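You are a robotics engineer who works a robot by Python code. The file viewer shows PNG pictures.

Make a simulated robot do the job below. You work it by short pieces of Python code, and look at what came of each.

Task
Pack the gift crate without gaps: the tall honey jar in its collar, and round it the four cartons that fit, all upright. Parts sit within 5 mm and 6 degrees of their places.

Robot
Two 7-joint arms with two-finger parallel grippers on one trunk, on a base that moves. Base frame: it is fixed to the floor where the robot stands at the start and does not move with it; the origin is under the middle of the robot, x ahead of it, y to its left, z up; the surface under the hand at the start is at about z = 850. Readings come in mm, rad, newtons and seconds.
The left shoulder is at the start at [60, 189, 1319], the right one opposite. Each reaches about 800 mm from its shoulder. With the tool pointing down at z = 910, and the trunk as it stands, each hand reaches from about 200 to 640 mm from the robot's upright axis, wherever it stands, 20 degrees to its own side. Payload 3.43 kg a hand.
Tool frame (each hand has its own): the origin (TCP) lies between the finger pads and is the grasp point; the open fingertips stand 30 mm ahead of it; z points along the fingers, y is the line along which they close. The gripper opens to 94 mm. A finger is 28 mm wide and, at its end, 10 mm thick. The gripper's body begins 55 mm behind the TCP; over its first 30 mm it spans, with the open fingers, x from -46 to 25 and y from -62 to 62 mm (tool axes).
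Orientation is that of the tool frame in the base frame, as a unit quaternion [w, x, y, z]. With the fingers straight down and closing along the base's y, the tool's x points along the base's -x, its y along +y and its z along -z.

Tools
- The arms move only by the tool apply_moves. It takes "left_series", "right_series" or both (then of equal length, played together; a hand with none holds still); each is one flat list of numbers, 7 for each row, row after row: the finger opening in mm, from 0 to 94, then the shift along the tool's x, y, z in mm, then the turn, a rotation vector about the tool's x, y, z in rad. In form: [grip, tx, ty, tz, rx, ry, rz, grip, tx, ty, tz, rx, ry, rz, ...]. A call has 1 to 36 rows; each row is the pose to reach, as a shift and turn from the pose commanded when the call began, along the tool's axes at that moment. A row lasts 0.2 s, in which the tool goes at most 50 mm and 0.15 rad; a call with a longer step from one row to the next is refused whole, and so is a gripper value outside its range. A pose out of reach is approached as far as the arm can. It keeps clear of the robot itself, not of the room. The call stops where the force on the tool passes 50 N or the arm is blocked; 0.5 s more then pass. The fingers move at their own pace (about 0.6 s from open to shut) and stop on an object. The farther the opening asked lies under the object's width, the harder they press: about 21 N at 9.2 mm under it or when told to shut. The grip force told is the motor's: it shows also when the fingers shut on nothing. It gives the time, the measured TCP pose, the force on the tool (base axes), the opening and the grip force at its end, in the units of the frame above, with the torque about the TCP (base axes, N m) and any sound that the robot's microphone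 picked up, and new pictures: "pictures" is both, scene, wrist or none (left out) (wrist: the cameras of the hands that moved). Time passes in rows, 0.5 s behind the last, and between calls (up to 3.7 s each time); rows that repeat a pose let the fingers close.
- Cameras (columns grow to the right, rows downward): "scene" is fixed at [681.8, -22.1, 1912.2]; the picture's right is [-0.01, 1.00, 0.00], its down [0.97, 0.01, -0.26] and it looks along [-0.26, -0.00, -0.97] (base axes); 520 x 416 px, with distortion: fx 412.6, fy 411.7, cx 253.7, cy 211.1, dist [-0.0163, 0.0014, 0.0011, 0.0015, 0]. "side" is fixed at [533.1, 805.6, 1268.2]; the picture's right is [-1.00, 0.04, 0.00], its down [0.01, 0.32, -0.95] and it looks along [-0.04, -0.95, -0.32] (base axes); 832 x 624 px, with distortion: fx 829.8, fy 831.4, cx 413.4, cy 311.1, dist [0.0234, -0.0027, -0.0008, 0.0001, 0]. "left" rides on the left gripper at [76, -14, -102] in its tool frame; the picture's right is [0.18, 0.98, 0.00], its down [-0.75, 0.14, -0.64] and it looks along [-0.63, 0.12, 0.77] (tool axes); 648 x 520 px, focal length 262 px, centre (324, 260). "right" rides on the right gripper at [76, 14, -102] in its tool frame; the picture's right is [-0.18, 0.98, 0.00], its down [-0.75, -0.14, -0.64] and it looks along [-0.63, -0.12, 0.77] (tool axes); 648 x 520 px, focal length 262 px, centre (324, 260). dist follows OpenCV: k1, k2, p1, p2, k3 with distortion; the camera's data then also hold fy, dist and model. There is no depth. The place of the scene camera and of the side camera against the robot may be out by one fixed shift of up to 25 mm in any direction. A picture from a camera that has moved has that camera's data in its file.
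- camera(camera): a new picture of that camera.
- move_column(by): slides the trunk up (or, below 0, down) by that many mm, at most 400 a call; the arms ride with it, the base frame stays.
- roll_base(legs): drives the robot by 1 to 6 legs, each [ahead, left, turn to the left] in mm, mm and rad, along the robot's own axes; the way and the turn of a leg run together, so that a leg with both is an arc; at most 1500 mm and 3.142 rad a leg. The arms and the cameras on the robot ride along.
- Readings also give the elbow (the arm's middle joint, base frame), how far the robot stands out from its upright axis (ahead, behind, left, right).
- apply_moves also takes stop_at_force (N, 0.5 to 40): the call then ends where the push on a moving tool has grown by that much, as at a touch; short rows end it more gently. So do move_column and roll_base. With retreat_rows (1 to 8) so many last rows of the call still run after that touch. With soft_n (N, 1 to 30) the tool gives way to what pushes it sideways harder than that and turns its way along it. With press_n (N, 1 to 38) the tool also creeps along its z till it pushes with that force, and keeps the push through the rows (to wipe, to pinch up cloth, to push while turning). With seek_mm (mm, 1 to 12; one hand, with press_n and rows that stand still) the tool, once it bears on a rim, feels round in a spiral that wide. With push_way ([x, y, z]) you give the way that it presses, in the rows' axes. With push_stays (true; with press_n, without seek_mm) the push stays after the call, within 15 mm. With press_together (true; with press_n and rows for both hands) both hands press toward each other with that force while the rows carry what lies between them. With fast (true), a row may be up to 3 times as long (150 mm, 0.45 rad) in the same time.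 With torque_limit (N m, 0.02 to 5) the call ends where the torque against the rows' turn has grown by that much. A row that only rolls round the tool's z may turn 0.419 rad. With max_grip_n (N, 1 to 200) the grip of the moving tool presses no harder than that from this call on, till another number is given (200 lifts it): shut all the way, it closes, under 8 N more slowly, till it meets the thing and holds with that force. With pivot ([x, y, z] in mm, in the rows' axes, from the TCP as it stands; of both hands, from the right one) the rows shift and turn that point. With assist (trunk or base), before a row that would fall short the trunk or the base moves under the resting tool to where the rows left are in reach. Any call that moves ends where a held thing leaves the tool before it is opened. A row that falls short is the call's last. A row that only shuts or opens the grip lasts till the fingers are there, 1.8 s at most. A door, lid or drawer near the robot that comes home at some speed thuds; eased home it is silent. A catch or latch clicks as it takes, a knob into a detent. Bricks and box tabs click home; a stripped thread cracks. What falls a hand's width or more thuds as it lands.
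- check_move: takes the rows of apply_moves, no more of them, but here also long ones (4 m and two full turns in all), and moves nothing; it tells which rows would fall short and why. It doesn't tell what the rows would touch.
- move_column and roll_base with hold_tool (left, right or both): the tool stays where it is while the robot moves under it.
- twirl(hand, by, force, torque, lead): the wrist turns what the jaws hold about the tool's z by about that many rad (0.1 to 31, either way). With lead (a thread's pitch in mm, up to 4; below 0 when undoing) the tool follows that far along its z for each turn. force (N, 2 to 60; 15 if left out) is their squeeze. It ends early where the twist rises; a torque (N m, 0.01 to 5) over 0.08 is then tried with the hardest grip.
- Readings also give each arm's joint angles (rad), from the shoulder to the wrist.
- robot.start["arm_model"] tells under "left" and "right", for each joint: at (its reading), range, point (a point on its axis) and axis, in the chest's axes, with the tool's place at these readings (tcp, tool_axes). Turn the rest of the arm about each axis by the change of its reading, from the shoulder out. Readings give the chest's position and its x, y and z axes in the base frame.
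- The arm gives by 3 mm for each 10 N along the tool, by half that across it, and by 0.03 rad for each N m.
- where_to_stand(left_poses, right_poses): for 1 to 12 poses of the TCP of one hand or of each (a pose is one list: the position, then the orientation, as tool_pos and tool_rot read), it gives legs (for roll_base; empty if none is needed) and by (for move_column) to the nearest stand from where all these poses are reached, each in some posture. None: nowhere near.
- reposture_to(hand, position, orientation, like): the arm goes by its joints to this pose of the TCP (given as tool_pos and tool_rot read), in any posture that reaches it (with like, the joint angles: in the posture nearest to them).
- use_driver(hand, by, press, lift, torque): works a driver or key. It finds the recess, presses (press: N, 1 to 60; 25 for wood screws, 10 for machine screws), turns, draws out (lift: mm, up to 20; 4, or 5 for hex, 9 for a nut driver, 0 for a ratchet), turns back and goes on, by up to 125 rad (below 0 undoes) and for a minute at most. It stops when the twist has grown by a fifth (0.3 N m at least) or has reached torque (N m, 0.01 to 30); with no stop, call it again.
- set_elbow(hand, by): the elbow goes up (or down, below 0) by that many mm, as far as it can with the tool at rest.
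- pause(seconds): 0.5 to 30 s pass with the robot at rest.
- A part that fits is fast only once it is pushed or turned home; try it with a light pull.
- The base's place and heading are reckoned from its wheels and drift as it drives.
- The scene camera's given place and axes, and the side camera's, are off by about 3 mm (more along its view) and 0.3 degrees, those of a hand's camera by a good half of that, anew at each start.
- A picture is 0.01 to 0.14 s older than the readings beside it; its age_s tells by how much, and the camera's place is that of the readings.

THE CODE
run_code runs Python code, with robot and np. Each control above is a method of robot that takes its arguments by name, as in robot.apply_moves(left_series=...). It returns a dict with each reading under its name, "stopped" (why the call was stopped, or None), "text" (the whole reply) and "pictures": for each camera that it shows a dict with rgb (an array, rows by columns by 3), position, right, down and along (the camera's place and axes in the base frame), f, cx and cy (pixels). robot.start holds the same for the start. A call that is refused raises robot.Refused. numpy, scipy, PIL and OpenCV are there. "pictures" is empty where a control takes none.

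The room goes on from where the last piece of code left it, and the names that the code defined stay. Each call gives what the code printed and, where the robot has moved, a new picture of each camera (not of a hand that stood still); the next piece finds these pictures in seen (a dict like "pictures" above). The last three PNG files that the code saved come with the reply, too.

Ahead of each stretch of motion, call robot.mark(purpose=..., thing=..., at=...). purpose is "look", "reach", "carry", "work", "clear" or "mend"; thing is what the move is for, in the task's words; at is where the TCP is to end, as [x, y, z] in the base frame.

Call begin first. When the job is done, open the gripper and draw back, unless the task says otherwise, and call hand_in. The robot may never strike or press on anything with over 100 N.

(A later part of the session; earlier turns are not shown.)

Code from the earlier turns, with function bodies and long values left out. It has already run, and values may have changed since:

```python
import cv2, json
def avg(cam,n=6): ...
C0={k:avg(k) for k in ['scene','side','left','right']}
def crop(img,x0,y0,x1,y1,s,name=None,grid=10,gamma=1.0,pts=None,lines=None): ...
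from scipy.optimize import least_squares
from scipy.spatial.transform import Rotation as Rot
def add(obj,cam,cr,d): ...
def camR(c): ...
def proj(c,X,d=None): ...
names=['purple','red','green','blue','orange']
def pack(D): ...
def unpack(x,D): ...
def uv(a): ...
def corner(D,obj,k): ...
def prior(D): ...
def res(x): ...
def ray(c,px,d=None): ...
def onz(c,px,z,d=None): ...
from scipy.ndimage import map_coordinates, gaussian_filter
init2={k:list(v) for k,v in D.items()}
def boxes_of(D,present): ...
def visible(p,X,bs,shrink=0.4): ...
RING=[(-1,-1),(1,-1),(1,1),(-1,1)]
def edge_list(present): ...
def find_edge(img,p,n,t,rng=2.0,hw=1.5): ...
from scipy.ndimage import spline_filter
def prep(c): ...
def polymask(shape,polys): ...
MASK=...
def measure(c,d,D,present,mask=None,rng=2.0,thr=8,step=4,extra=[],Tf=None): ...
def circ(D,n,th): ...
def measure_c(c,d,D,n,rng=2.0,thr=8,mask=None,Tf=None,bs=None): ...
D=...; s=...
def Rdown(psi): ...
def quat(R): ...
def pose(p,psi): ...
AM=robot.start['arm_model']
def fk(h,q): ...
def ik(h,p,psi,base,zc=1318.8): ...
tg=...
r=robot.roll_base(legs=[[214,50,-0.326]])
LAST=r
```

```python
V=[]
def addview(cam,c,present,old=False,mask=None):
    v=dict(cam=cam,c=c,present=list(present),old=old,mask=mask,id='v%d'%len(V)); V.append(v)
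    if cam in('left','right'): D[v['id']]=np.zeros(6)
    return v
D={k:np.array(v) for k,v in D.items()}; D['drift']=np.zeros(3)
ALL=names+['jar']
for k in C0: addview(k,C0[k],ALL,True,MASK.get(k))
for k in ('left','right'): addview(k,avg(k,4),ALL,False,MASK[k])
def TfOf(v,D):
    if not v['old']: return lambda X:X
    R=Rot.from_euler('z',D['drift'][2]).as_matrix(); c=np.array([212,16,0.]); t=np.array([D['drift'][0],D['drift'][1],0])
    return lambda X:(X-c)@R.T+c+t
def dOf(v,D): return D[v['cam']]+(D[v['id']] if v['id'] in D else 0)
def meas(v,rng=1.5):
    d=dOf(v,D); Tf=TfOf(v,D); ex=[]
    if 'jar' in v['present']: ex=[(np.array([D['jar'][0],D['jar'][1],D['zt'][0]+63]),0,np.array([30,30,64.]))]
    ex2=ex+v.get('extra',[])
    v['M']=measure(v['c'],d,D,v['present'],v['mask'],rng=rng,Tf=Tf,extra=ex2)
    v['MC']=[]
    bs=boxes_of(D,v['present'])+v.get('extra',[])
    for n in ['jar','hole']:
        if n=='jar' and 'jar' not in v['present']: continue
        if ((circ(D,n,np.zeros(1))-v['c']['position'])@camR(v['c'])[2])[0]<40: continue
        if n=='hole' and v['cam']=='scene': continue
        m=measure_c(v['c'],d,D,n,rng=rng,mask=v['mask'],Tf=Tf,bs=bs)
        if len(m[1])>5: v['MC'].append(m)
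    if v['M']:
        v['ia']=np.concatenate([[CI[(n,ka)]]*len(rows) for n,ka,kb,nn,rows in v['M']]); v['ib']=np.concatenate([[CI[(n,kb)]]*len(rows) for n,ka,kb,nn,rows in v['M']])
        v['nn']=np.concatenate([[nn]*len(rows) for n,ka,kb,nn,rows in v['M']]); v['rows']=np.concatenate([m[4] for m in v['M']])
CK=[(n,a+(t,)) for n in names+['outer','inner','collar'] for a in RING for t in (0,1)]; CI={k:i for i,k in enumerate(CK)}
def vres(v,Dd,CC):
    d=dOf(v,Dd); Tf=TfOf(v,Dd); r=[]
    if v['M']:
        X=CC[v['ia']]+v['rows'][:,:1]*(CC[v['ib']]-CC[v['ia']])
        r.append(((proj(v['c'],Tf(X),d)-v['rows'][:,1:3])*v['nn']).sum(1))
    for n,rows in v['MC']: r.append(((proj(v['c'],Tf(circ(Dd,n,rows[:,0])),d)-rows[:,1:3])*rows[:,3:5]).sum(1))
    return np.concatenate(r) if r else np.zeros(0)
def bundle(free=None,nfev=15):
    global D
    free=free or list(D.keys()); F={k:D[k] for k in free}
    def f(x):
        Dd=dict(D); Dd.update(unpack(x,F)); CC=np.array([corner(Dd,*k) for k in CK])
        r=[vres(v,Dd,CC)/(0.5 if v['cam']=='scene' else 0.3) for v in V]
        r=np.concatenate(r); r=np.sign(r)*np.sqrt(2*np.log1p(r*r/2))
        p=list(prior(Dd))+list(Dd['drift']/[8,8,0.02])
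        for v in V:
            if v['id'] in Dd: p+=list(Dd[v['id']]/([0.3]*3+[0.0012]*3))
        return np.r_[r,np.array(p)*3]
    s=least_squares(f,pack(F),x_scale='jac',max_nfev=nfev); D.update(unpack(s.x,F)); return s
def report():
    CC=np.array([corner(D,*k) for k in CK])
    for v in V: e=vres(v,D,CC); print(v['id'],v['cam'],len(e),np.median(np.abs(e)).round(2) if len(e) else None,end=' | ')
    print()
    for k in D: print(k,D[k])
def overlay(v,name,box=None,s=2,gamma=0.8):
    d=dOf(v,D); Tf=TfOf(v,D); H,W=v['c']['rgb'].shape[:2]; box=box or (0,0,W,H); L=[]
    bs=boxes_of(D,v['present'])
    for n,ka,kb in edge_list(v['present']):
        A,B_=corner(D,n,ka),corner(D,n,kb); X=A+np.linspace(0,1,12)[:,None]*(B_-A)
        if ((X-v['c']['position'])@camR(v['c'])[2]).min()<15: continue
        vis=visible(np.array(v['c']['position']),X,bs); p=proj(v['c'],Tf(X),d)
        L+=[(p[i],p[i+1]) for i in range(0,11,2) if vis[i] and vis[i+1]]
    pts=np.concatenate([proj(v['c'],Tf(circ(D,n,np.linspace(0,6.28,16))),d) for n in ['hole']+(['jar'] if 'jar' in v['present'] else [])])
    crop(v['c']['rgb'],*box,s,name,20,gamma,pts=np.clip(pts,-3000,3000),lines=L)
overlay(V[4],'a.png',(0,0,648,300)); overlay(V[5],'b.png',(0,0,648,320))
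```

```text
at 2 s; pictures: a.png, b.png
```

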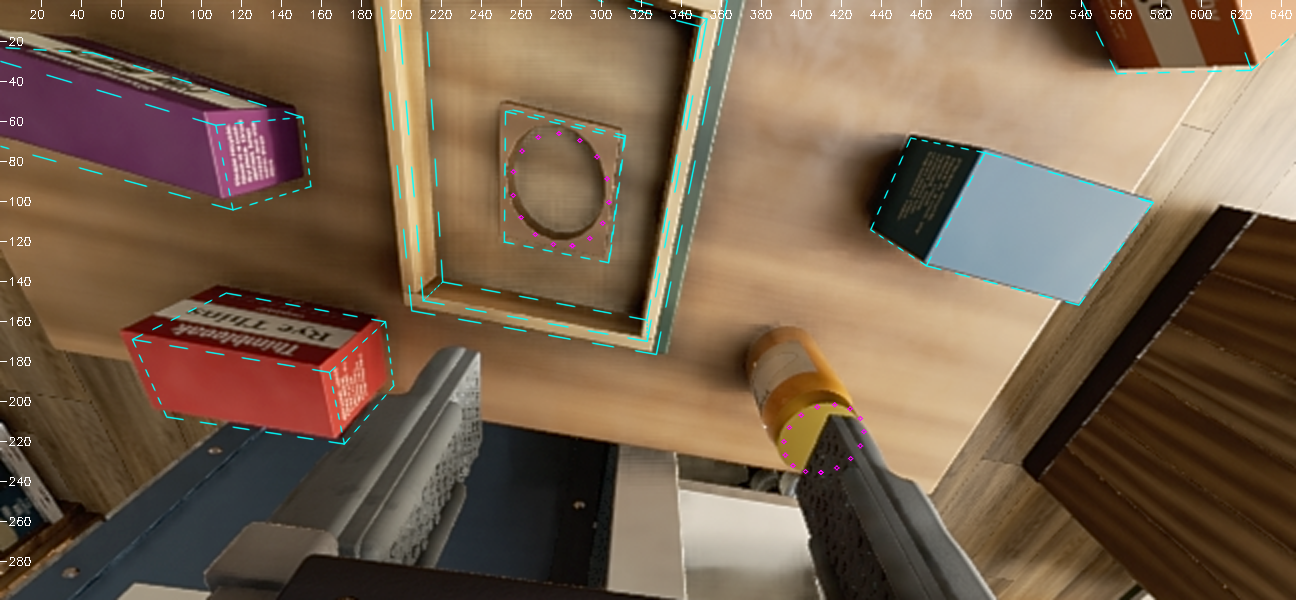

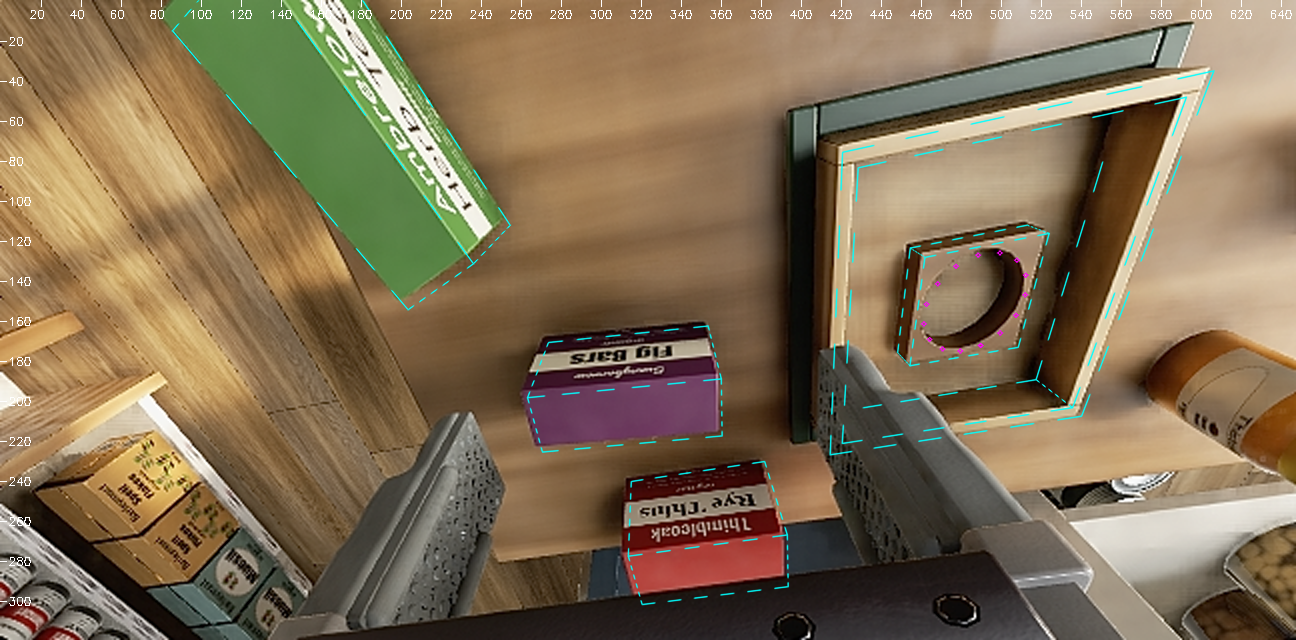

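```python
pp=[(4,'purple',(1,1,1),(205,111)),(4,'red',(1,1,1),(321,364)),(4,'blue',(1,1,1),(1153,199)),(4,'outer',(1,-1,1),(654,349)),(4,'outer',(-1,-1,1),(404,302)),(5,'green',(1,-1,1),(401,300)),(5,'outer',(1,1,1),(1209,68)),(5,'purple',(1,-1,1),(717,431)),(5,'outer',(-1,1,1),(836,146))]
def inv(dr,X):
    R=Rot.from_euler('z',dr[2]).as_matrix(); c=np.array([212,16,0.]); return (X-c-[dr[0],dr[1],0])@R+c
s=least_squares(lambda dr:np.concatenate([proj(V[i]['c'],inv(dr,corner(D,n,k)),dOf(V[i],D))[0]-((np.array(p)+0.5)/2-0.5) for i,n,k,p in pp]),np.zeros(3),x_scale='jac'); print(s.x,s.fun)
D['drift']=s.x
for n in names+['crate','jar']:
    D[n][:2]=inv(s.x,np.r_[D[n][:2],0])[:2]
    if n!='jar': D[n][2]-=s.x[2]
for it in range(3):
    for v in V: meas(v,1.5 if it else 2)
    bundle()
report()
overlay(V[4],'a.png',(170,0,390,190),5); overlay(V[5],'b.png',(380,0,620,230),4); overlay(V[1],'c.png',(110,320,480,500),3)
```

```text
[ 3.48  -0.35   0.006] [ 0.502  1.15   0.272  0.614 -1.607 -0.195 -1.201  0.356  0.594  0.964 -1.3    0.224  0.625 -1.702 -0.599 -0.139  0.71  -0.826]
v0 scene 414 0.18 | v1 side 901 0.16 | v2 left 405 0.2 | v3 right 324 0.12 | v4 left 723 0.16 | v5 right 596 0.1 | 
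zt [850.643]
purple [ 521.787 -288.631    1.151  118.567   39.775   88.824]
red [ 665.618 -300.879    1.226  118.778   56.034   96.748]
green [ 341.143 -332.701   -0.003  127.292   46.188   93.791]
blue [644.251 201.544   1.199 103.175  55.511  98.982]
orange [533.567 260.502   0.727 111.145  31.925  94.768]
crate [580.612 -72.171   1.232 156.661 172.448   8.534 902.842 858.063]
collar [  8.059  -8.098  71.672  71.508 881.739]
scene [-6.995  7.419  1.952 -0.     0.    -0.003]
side [-6.671 -0.088  8.059 -0.     0.001  0.002]
left [ 0.494  0.237  1.002 -0.002  0.003  0.001]
right [-0.683 -0.098 -0.914  0.002 -0.002  0.001]
shift [ 6.554 -7.114 -2.765]
jar [744.095  82.578 126.146  26.038]
hole [31.325]
drift [ 2.88  -0.627  0.008]
v2 [-0.04   0.119 -0.269 -0.     0.001 -0.   ]
v3 [ 0.07   0.053  0.021  0.001 -0.001  0.   ]
v4 [ 0.06  -0.109  0.31  -0.    -0.     0.001]
v5 [-0.097 -0.057 -0.057  0.     0.    -0.   ]
at 2 s; pictures: a.png, b.png, c.png
```

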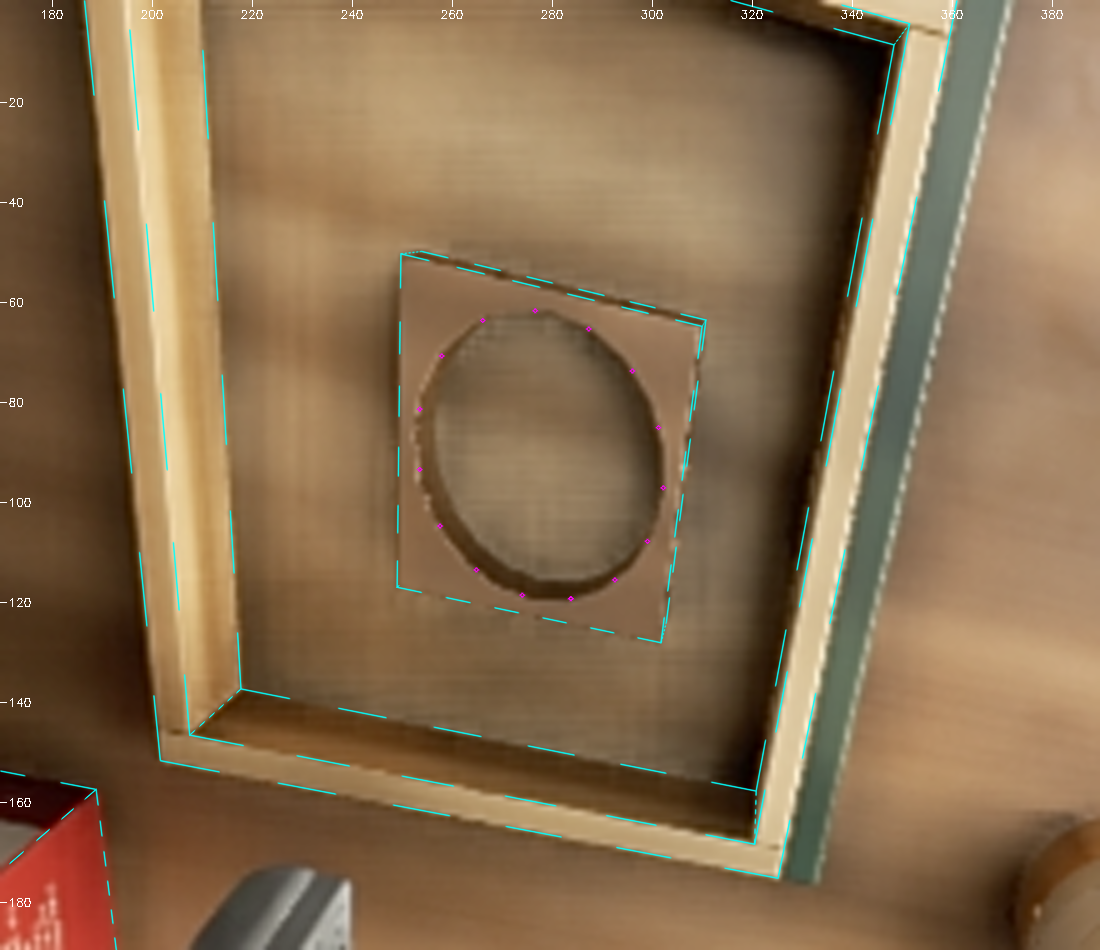

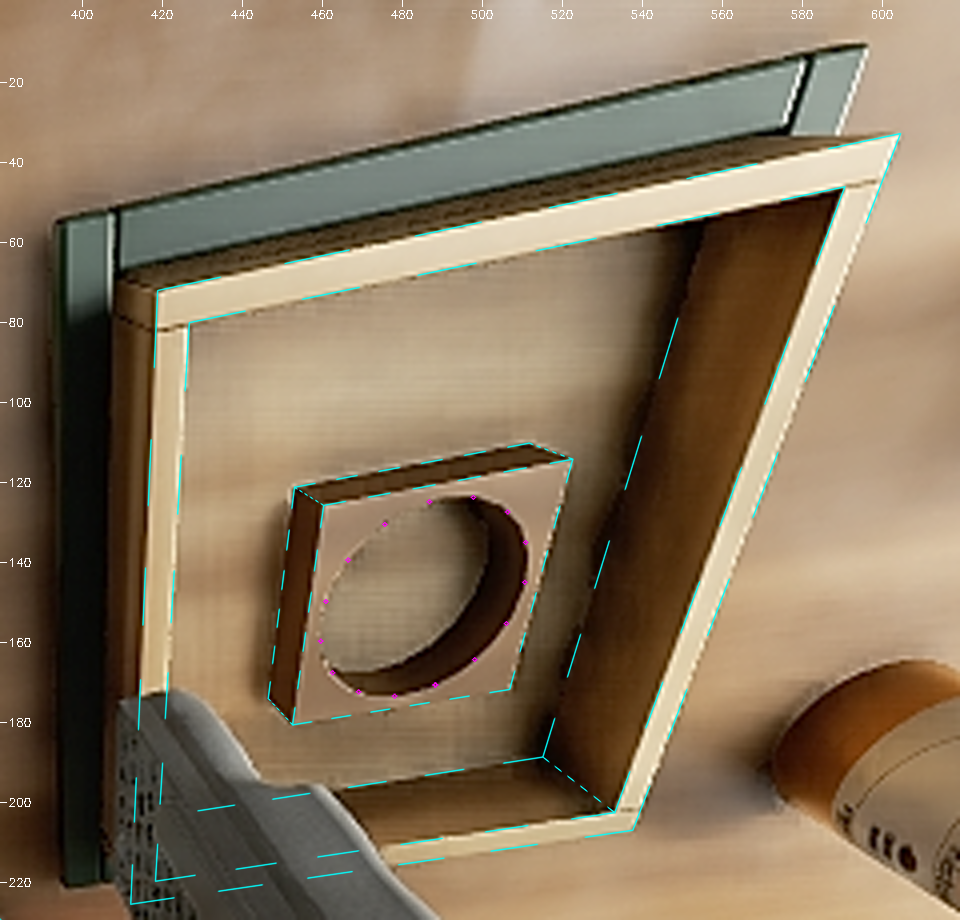

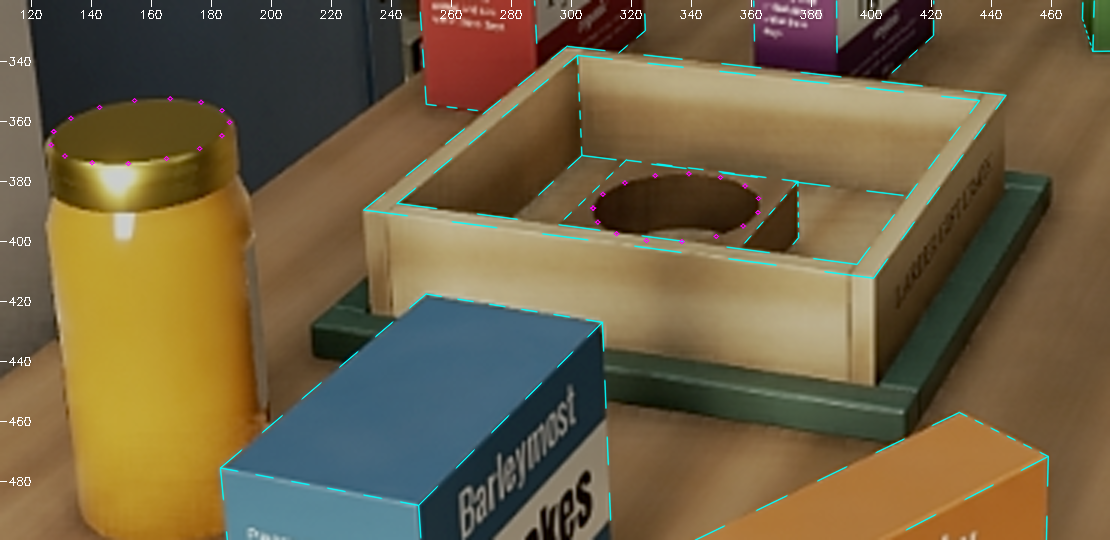

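```python
from scipy.interpolate import PchipInterpolator, BSpline
def cur(h,r=None):
    r=r or LAST; q=r[h+'_tool_rot']; return np.array(r[h+'_tool_pos'],float),Rot.from_quat([q[1],q[2],q[3],q[0]]).as_matrix()
def yaw_of(R): return np.arctan2(-R[0,1],R[1,1])
def path(h,pts,Rend,grip,g0=None,vmax=42,wmax=0.135,turn=(0,1),nmin=3,hold=0):
    p0,R0=cur(h); cp=np.array([p0]+[np.array(p,float) for p in pts]); k=min(2,len(cp)-1); n=len(cp)
    kn=np.r_[[0]*k,np.linspace(0,1,n-k+1),[1]*k]; X=BSpline(kn,cp,k)(np.linspace(0,1,400))
    sl=np.r_[0,np.cumsum(np.linalg.norm(np.diff(X,axis=0),axis=1))]+np.linspace(0,1e-6,400); rv=Rot.from_matrix(R0.T@Rend).as_rotvec()
    def prof(t,a=0.28):
        return np.where(t<a,t*t/(2*a),np.where(t>1-a,1-a-(1-t)**2/(2*a),t-a/2))/(1-a)
    for N in range(nmin,37):
        t=np.arange(N+1)/N; f=prof(t); Pp=np.c_[[np.interp(f*sl[-1],sl,X[:,i]) for i in range(3)]].T
        w=np.clip((f-turn[0])/(turn[1]-turn[0]),0,1)
        if turn!=(0,1): w=prof(w,0.15)
        if np.linalg.norm(np.diff(Pp,axis=0),axis=1).max()<=vmax and np.diff(w).max()*np.linalg.norm(rv)<=wmax: break
    g=np.full(N+1,float(grip)) if g0 is None else g0+(grip-g0)*np.clip(t*1.6,0,1)
    rows=np.c_[g,(Pp-p0)@R0,w[:,None]*rv][1:]
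    if hold: rows=np.r_[rows,[rows[-1]]*hold]
    return rows
def show(r,h):
    p,R=cur(h,r); print(h,'t',r['time'],'pos',p,'yaw %.4f'%yaw_of(R),'z-axis',R[:,2],'F',r[h+'_wrist_force'],'M',r[h+'_moment'],'open',r[h+'_opening'],r[h+'_finger_force'],'stopped',r['stopped'],[l for l in r['text'].split('\n') if 'sound' in l.lower() or 'heard' in l.lower()])
def go(h,rows,**kw):
    global LAST
    r=robot.apply_moves(**{h+'_series':[float(x) for x in np.ravel(rows)]},**kw); LAST=r; show(r,h); return r
def chk(h,rows): print(robot.check_move(**{h+'_series':[float(x) for x in np.ravel(rows)]})['text'])
o=D['orange']; tgt=[o[0],o[1],1003]
rows=path('left',[[o[0],o[1],1100],tgt],Rdown(o[2]),62,94); print(len(rows)); chk('left',rows)
```

```text
12
every row is in reach
at 2 s; pictures: scene, side
```

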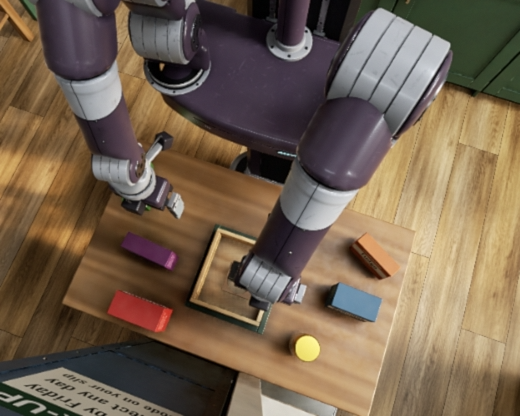

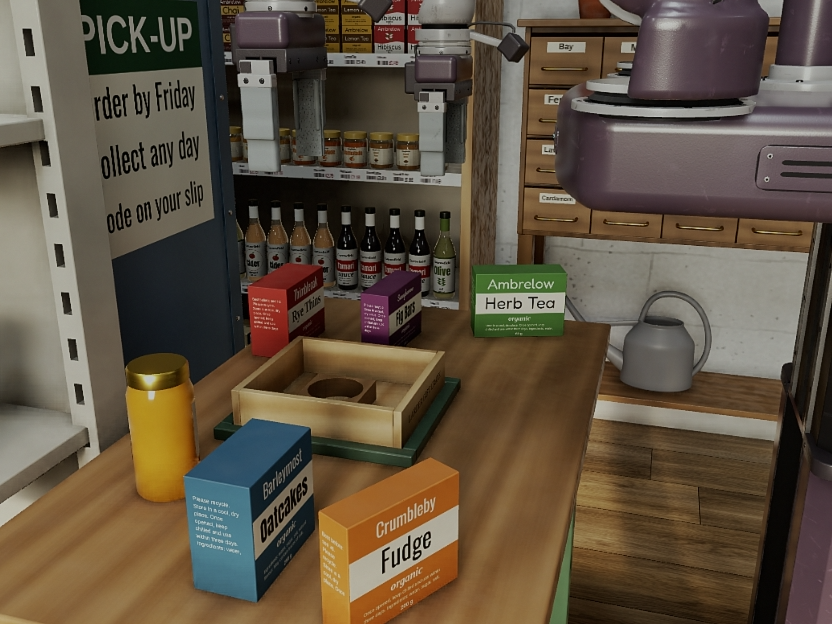

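```python
robot.mark(purpose='reach',thing='orange Fudge carton',at=[float(o[0]),float(o[1]),935.])
r=go('left',rows)
BODY={'left':polymask((520,648),[[(0,520),(0,505),(105,362),(150,278),(490,313),(550,392),(612,520)]]),
      'right':polymask((520,648),[[(25,520),(105,400),(108,380),(148,320),(496,275),(548,360),(648,505),(648,520)]])}
def fingers(h,r=None):
    r=r or LAST; p,R=cur(h,r); a=yaw_of(R); o_=r[h+'_opening']/2; bs=[]
    for s_ in (-1,1):
        bs.append((p+R@[0,s_*(o_+5),15],a,np.array([17,8,18.]))); bs.append((p+R@[0,s_*(o_+8),-35],a,np.array([19,11.5,40.])))
    bs.append((p+R@[-10,0,-140],a,np.array([40,65,85.])))
    return bs
v=addview('left',avg('left',3),ALL,False,BODY['left']); v['extra']=fingers('left')
overlay(v,'a.png',(0,0,648,320))
```

```text
left t 6.1 pos [ 534.4  261.3 1005.7] yaw 0.7239 z-axis [ 0.     0.004 -1.   ] F [0.0, 0.5, 1.0] M [-0.01, 0.01, 0.03] open 61.2 0.1 stopped None []
at 6 s; pictures: scene, left, side, a.png
```

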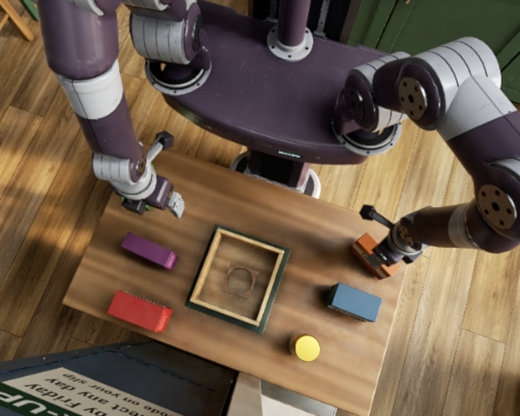

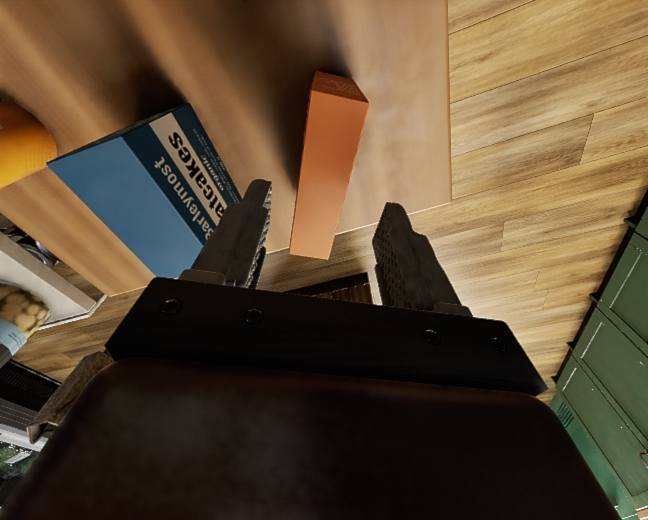

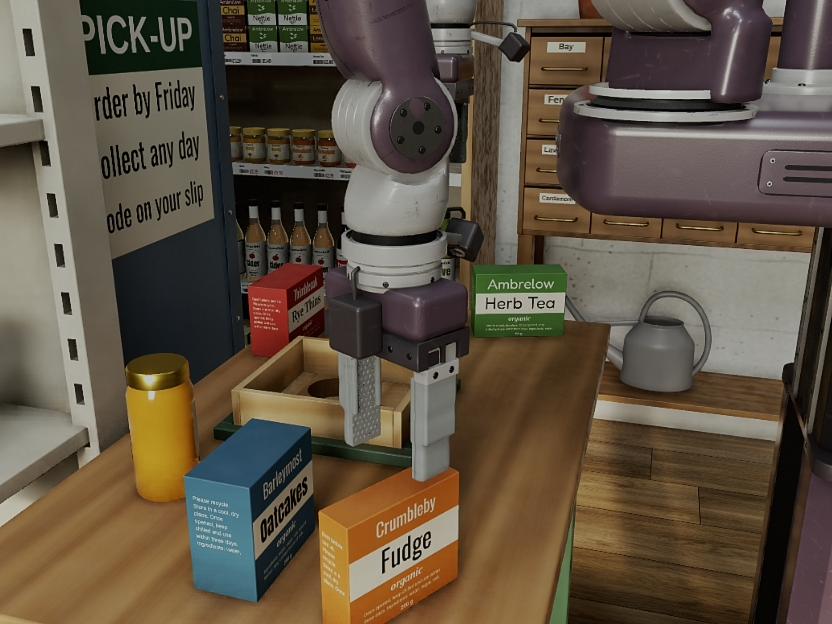

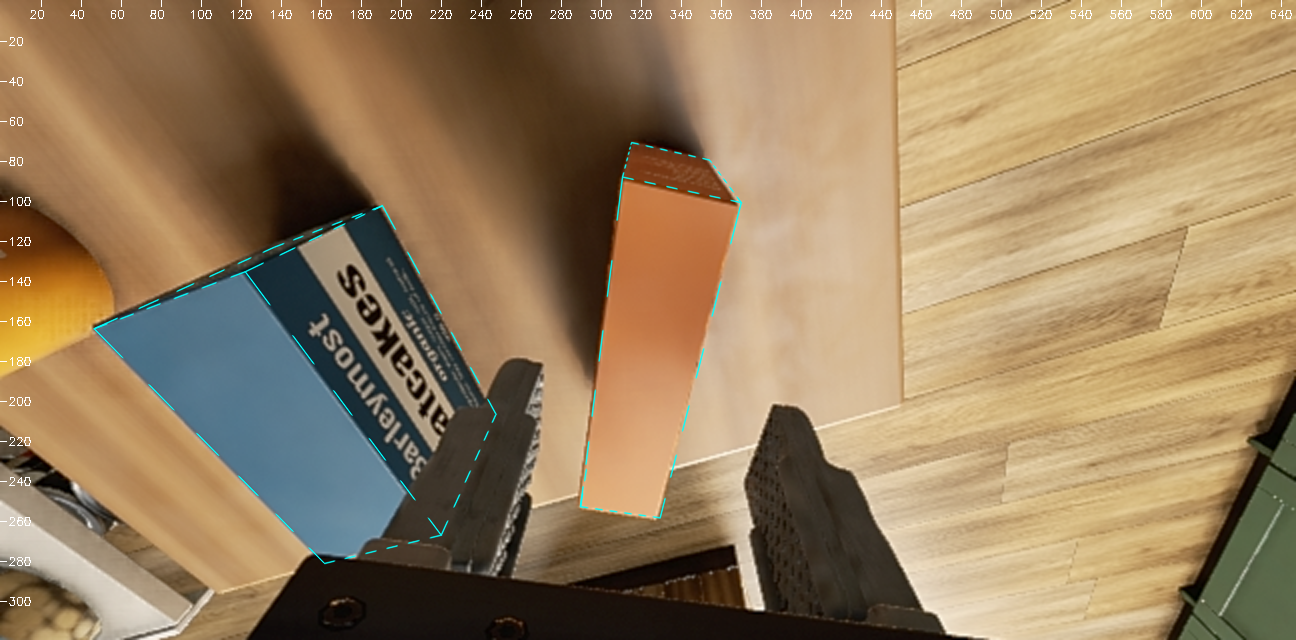

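```python
def refresh():
    global LAST
    r=robot.camera(camera='scene')
    if 'left_tool_pos' in r: LAST=r
    return r
r=refresh(); print(r['text'])
for it in range(2):
    meas(v,2 if it==0 else 1.5); bundle()
report()
```

```text
taken
v0 scene 414 0.18 | v1 side 901 0.17 | v2 left 405 0.2 | v3 right 324 0.14 | v4 left 723 0.17 | v5 right 596 0.11 | v6 left 258 0.18 | 
zt [851.006]
purple [ 521.889 -287.967    1.15   118.476   39.739   88.698]
red [ 665.585 -300.287    1.225  118.667   55.982   96.662]
green [ 341.316 -331.919   -0.004  127.255   46.149   93.66 ]
blue [644.605 201.772   1.199 103.28   55.29   98.816]
orange [534.113 260.94    0.724 111.004  31.636  94.738]
crate [580.832 -71.712   1.232 156.557 172.329   8.53  903.109 858.366]
collar [  8.051  -8.094  71.621  71.451 882.028]
scene [-6.817  7.56   2.271 -0.    -0.    -0.003]
side [-6.951  0.218  8.35  -0.001  0.001  0.002]
left [ 0.859  0.206  1.026 -0.001  0.003  0.001]
right [-0.104 -0.109 -0.981  0.002 -0.002  0.   ]
shift [ 6.722 -7.044 -3.082]
jar [744.295  82.815 125.962  26.013]
hole [31.302]
drift [ 2.539 -0.744  0.008]
v2 [-0.038  0.13  -0.289 -0.     0.001 -0.001]
v3 [ 0.069  0.083 -0.007  0.001 -0.001  0.   ]
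v4 [ 0.048 -0.075  0.319 -0.     0.     0.   ]
v5 [-0.073 -0.087 -0.032 -0.     0.    -0.   ]
v6 [ 0.024 -0.047  0.011  0.    -0.001  0.001]
at 6 s; pictures: none, as the robot has not moved
```

```python
o=D['orange']
rows=path('left',[[o[0],o[1],935.5]],Rdown(o[2]),62,vmax=25)
last=rows[-1].copy(); last[0]=20
r=go('left',np.r_[rows,[last]])
G={'orange':dict(r=r,pic=avg('left',3),side=avg('side',3))}
```

```text
left t 7.8 pos [533.4 260.2 932. ] yaw 0.7239 z-axis [-0.005 -0.004 -1.   ] F [0.7, -1.5, -0.4] M [0.07, -0.06, -0.01] open 36.5 20.9 stopped None []
at 8 s; pictures: scene, left, side
```

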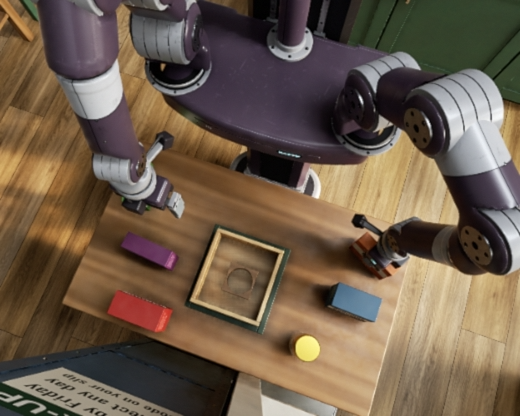

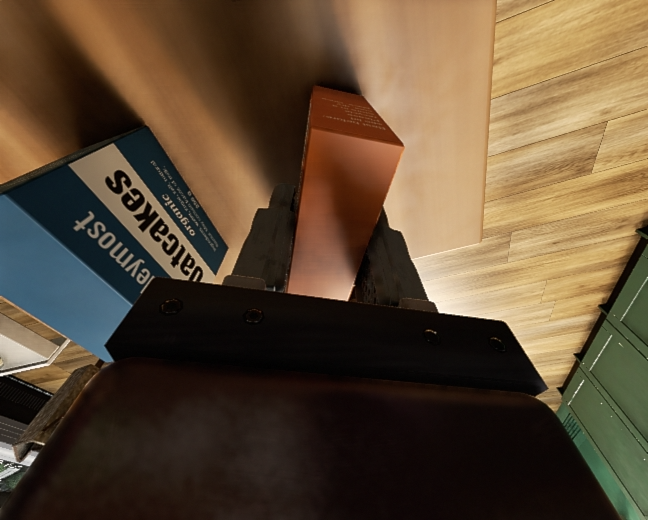

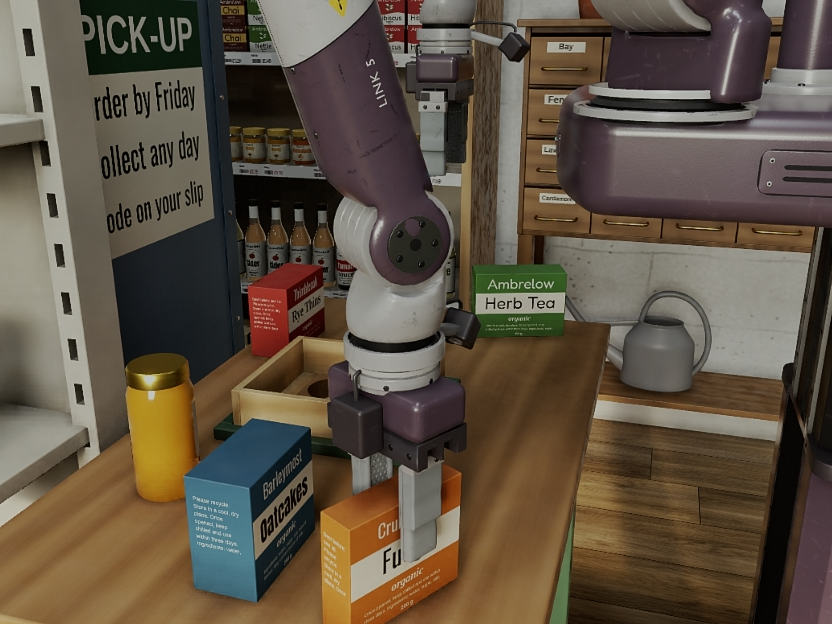

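```python
print(r['text'])
vv=dict(cam='left',c=G['orange']['pic'],present=ALL,old=False,id='x'); overlay(vv,'a.png',(200,70,460,320),4,0.5)
vs=dict(cam='side',c=G['orange']['side'],present=ALL,old=True,id='x'); overlay(vs,'b.png',(300,420,490,624),5,0.8)
print(G['orange']['pic']['position'],v['c']['position'])
```

```text
time: 7.8
left_tool_pos: [533.4, 260.2, 932.0]
left_tool_rot: [-0.003, -0.354, 0.935, -0.001]
left_wrist_force: [0.7, -1.5, -0.4]
left_moment: [0.07, -0.06, -0.01]
left_opening: 36.5
left_finger_force: 20.9
left_joint angles: [0.731, 0.756, 0.75, 1.95, 0.0, -0.309, 0.326]
left_elbow: [577.7, 280.3, 1408.3]
right_tool_pos: [460.1, -232.3, 1132.9]
right_tool_rot: [0.0, 0.165, 0.986, 0.0]
right_wrist_force: [-0.5, 0.7, -0.1]
right_moment: [0.01, 0.01, -0.01]
right_opening: 93.7
right_finger_force: 0.0
right_joint angles: [-0.131, 0.195, 0.37, 2.288, 0.0, 0.29, 0.131]
right_elbow: [352.8, -209.6, 1585.0]
left joints allow a turn about the tool's z of: [3.316, -2.618]
trunk travel left (down, up): [-888.0, 102.0]
robot x, y, heading: [211.6, 16.1, -0.331]
stands out: [360.0, 245.0, 441.0, 261.0]
chest position: [216.5, 15.0, 1315.5]
chest axes: [[0.9455, -0.3256, -0.0011], [0.3256, 0.9455, -0.0008], [0.0013, 0.0003, 1.0]]
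[ 486.2  199.1 1035.9] [ 485.2  199.3 1107.1]
at 8 s; pictures: a.png, b.png
```

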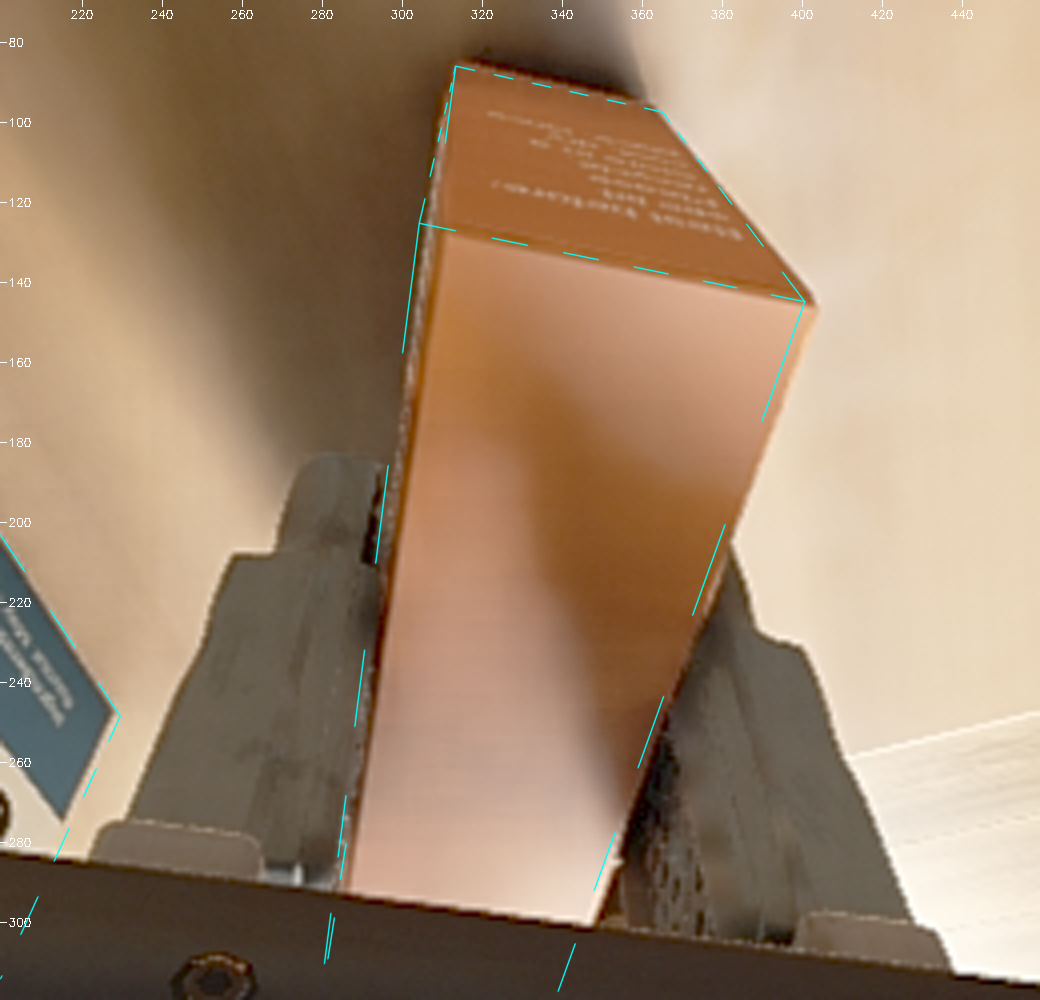

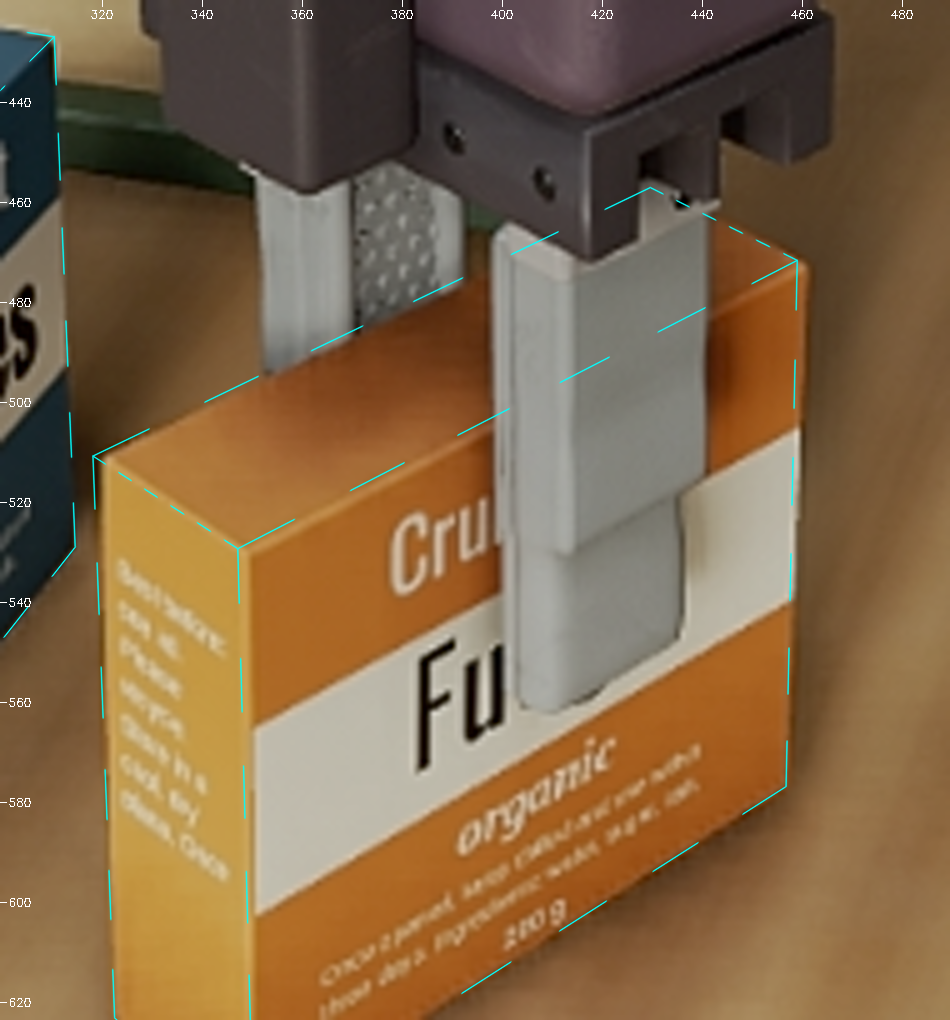

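```python
crop(V[6]['c']['rgb'],170,165,480,325,4,'a.png',10,0.5)
crop(C0['side']['rgb'],495,40,625,200,6,'b.png',10,0.9)
crop(V[4]['c']['rgb'],100,160,540,325,3,'c.png',20,0.55);
```

```text
at 8 s; pictures: a.png, b.png, c.png
```

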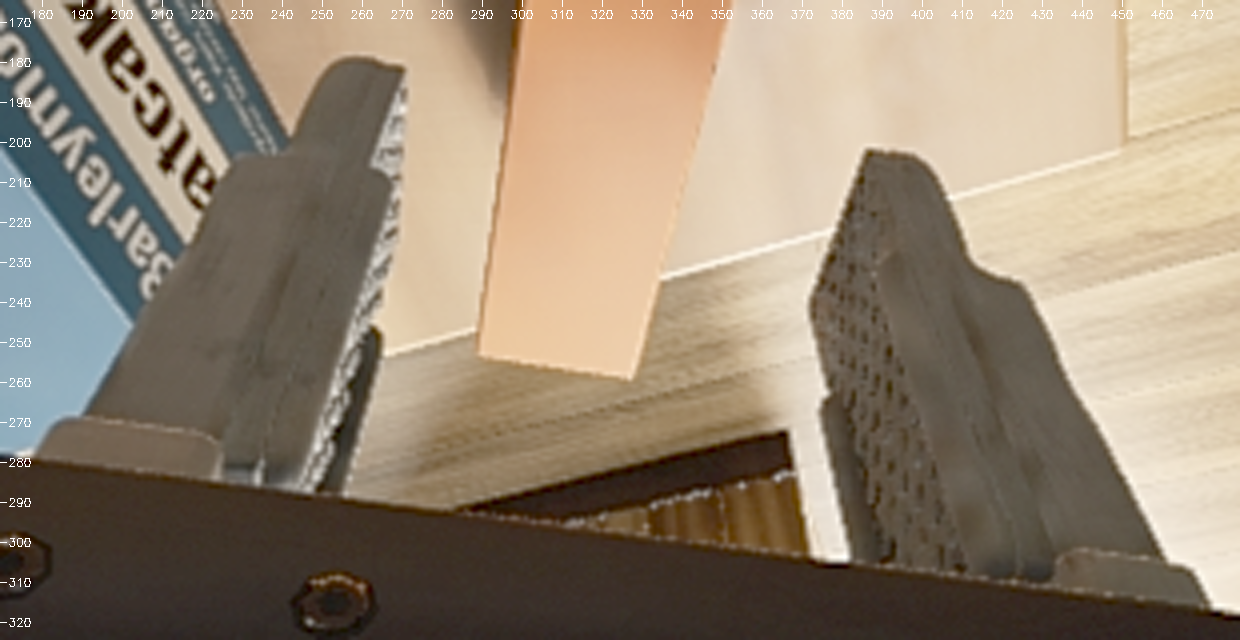

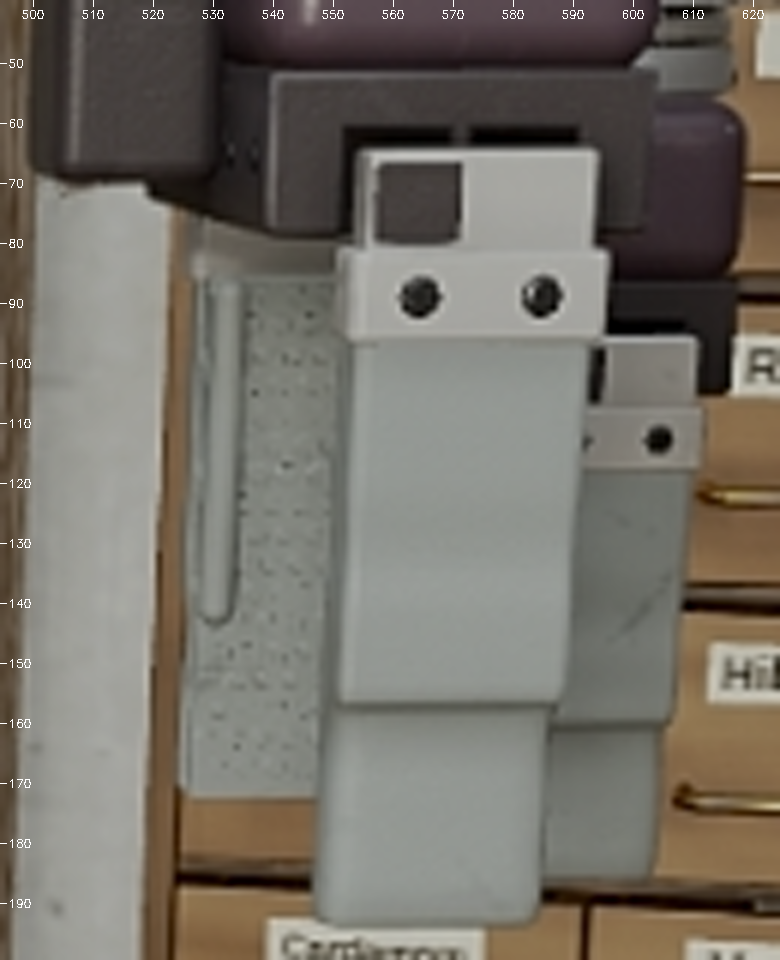

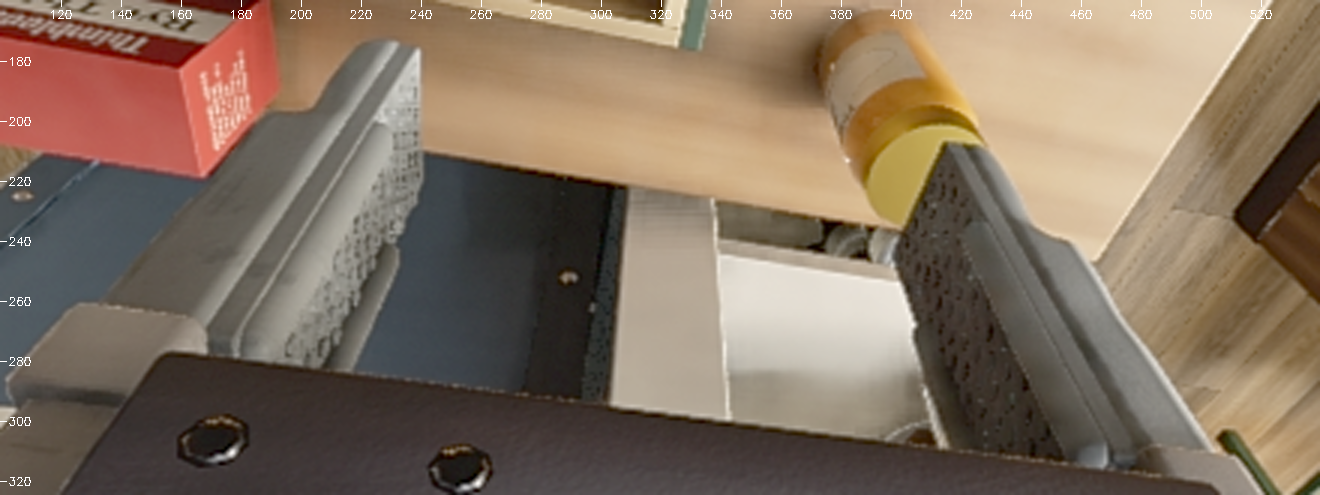

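```python
p0,R0=cur('left',robot.start)
def toolcam(h):
    p0,R0=cur(h,robot.start); c=robot.start['pictures'][h]
    return dict(position=R0.T@(c['position']-p0),right=R0.T@c['right'],down=R0.T@c['down'],along=R0.T@c['along'],f=c['f'],cx=c['cx'],cy=c['cy'])
TC={h:toolcam(h) for h in ('left','right')}; print(TC)
for px in [(270.6,181.1),(386.4,201.9),(371.5,240),(239.6,175.3),(414.2,206.8),(397.2,245)]: print(onz(TC['left'],px,30,D['left']),onz(TC['left'],px,30))
def toolpose(h,c):
    R=camR(c).T@camR(TC[h]); return np.array(c['position'])-R@TC[h]['position'],R
for c in (V[6]['c'],G['orange']['pic'],seen['left']): p,R=toolpose('left',c); print(p,yaw_of(R),R[:,2])
# free 6-dof fit of one carton
BE=[(a+(t,),RING[(i+1)%4]+(t,)) for i,a in enumerate(RING) for t in (0,1)]+[(a+(0,),a+(1,)) for a in RING]
def bc(n,k): return np.array([k[0]*D[n][3]/2,k[1]*D[n][4]/2,k[2]*D[n][5]])
def fitbox(n,pos,R,views,rngs=(5,2.5,1.5),draw=None,verbose=True,pri=(5,0.05)):
    x=np.zeros(6)
    W_=lambda x,X:(X@(R@Rot.from_rotvec(x[3:]).as_matrix()).T)+pos+x[:3]
    for rng in rngs:
        ms=[]
        for v in views:
            c=v['c']; d=dOf(v,D); Tf=TfOf(v,D); H,Wd=c['rgb'].shape[:2]; Rb=R@Rot.from_rotvec(x[3:]).as_matrix(); cl=(c['position']-pos-x[:3])@Rb
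            bs=boxes_of(D,[m for m in v['present'] if m!=n])+v.get('extra',[]); rows=[]
            for ka,kb in BE:
                A,B_=bc(n,ka),bc(n,kb); pa,pb=proj(c,Tf(W_(x,np.array([A,B_]))),d); Lp=np.linalg.norm(pb-pa)
                if Lp<9: continue
                m=int(min(30,max(1,(Lp-6)/4))); X=A+((3+(np.arange(m)+0.5)/m*(Lp-6))/Lp)[:,None]*(B_-A)
                vis=visible(cl,X,[(np.array([0,0,D[n][5]/2]),0,D[n][3:6]/2)],0.05)&visible(np.array(c['position']),W_(x,X),bs)
                t=(pb-pa)/Lp; nn=np.array([-t[1],t[0]])
                for Xi,p,ok in zip(X,proj(c,Tf(W_(x,X)),d),vis):
                    if not ok or not(4<p[0]<Wd-5 and 4<p[1]<H-5): continue
                    if v.get('mask') is not None and v['mask'][int(p[1]),int(p[0])]: continue
                    e=find_edge(prep(c),p,nn,t,rng if v['cam'] in('left','right') else min(rng,3))
                    if e and e[1]>5: rows.append((*Xi,*(p+nn*e[0]),*nn))
            if rows: ms.append((v,np.array(rows)))
        def f(x):
            r=np.concatenate([((proj(v['c'],TfOf(v,D)(W_(x,m[:,:3])),dOf(v,D))-m[:,3:5])*m[:,5:7]).sum(1) for v,m in ms])/(0.25*rng)
            return np.r_[np.sign(r)*np.sqrt(2*np.log1p(r*r/2)),3*x[:3]/pri[0],3*x[3:]/pri[1]]
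        s=least_squares(f,x,x_scale=[1,1,1,.01,.01,.01]); x=s.x
    Rb=R@Rot.from_rotvec(x[3:]).as_matrix()
    if verbose: print(n,'bottom centre',pos+x[:3],'yaw %.4f'%np.arctan2(Rb[1,0],Rb[0,0]),'up',Rb[:,2],'n',[len(m) for v,m in ms],'med',np.median(np.abs(s.fun))*0.25*rng)
    for v,dr in zip(views,draw or []):
        if dr is None: continue
        L=[]; cl=(v['c']['position']-pos-x[:3])@Rb
        for ka,kb in BE:
            X=bc(n,ka)+np.linspace(0,1,12)[:,None]*(bc(n,kb)-bc(n,ka)); p=proj(v['c'],TfOf(v,D)(W_(x,X)),dOf(v,D)); vis=visible(cl,X,[(np.array([0,0,D[n][5]/2]),0,D[n][3:6]/2)],0.05)
            L+=[(p[i],p[i+1]) for i in range(0,11,2) if vis[i] and vis[i+1]]
        for m,ka,kb in edge_list([]):
            if ka[2] and kb[2]:
                X=corner(D,m,ka)+np.linspace(0,1,24)[:,None]*(corner(D,m,kb)-corner(D,m,ka))
                if ((X-v['c']['position'])@camR(v['c'])[2]).min()<15: continue
                p=proj(v['c'],TfOf(v,D)(X),dOf(v,D)); L+=[(p[i],p[i+1]) for i in range(0,23,2)]
        crop(v['c']['rgb'],*dr[1],dr[2],dr[0],20,0.6,lines=L)
    return pos+x[:3],Rb
Rz=lambda a:Rot.from_euler('z',a).as_matrix()
vv['mask']=BODY['left']; vv['extra']=vs['extra']=fingers('left')
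pb,Rb=fitbox('orange',np.r_[o[:2],D['zt']],Rz(o[2]),[vv,vs],draw=[('a.png',(200,70,460,320),3),('b.png',(300,420,490,624),4)])
p,R=toolpose('left',vv['c']); print('in tool: bottom',R.T@(pb-p),'top',R.T@(pb+Rb[:,2]*o[5]-p))
```

```text
{'left': {'position': array([  77.329,  -12.746, -101.546]), 'right': array([0.183, 0.983, 0.001]), 'down': array([-0.753,  0.14 , -0.643]), 'along': array([-0.632,  0.117,  0.766]), 'f': 262.2, 'cx': 324.0, 'cy': 260.0}, 'right': {'position': array([  77.704,   15.7  , -101.945]), 'right': array([-0.185,  0.983, -0.001]), 'down': array([-0.753, -0.142, -0.643]), 'along': array([-0.632, -0.118,  0.766]), 'f': 262.2, 'cx': 324.0, 'cy': 260.0}}
[ 16.137 -29.092  30.   ] [ 16.393 -29.716  30.   ]
[15.806 34.145 30.   ] [16.033 33.897 30.   ]
[-10.416  33.744  30.   ] [-10.366  33.523  30.   ]
[ 16.345 -44.929  30.   ] [ 16.609 -45.619  30.   ]
[15.776 50.338 30.   ] [15.995 50.216 30.   ]
[-11.142  50.561  30.   ] [-11.115  50.475  30.   ]
[ 534.612  260.656 1005.87 ] 0.7249468883060612 [-0.     0.005 -1.   ]
[534.987 259.816 933.983] 0.7262630708673918 [-0.006 -0.002 -1.   ]
[534.987 259.816 933.983] 0.7262630708673918 [-0.006 -0.002 -1.   ]
orange bottom centre [534.043 260.204 851.191] yaw 0.7356 up [-0.01   0.023  1.   ] n [107, 124] med 0.3752791672214226
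in tool: bottom [ 0.014  0.712 82.795] top [ -0.197   3.172 -11.911]
at 8 s; pictures: a.png, b.png
```

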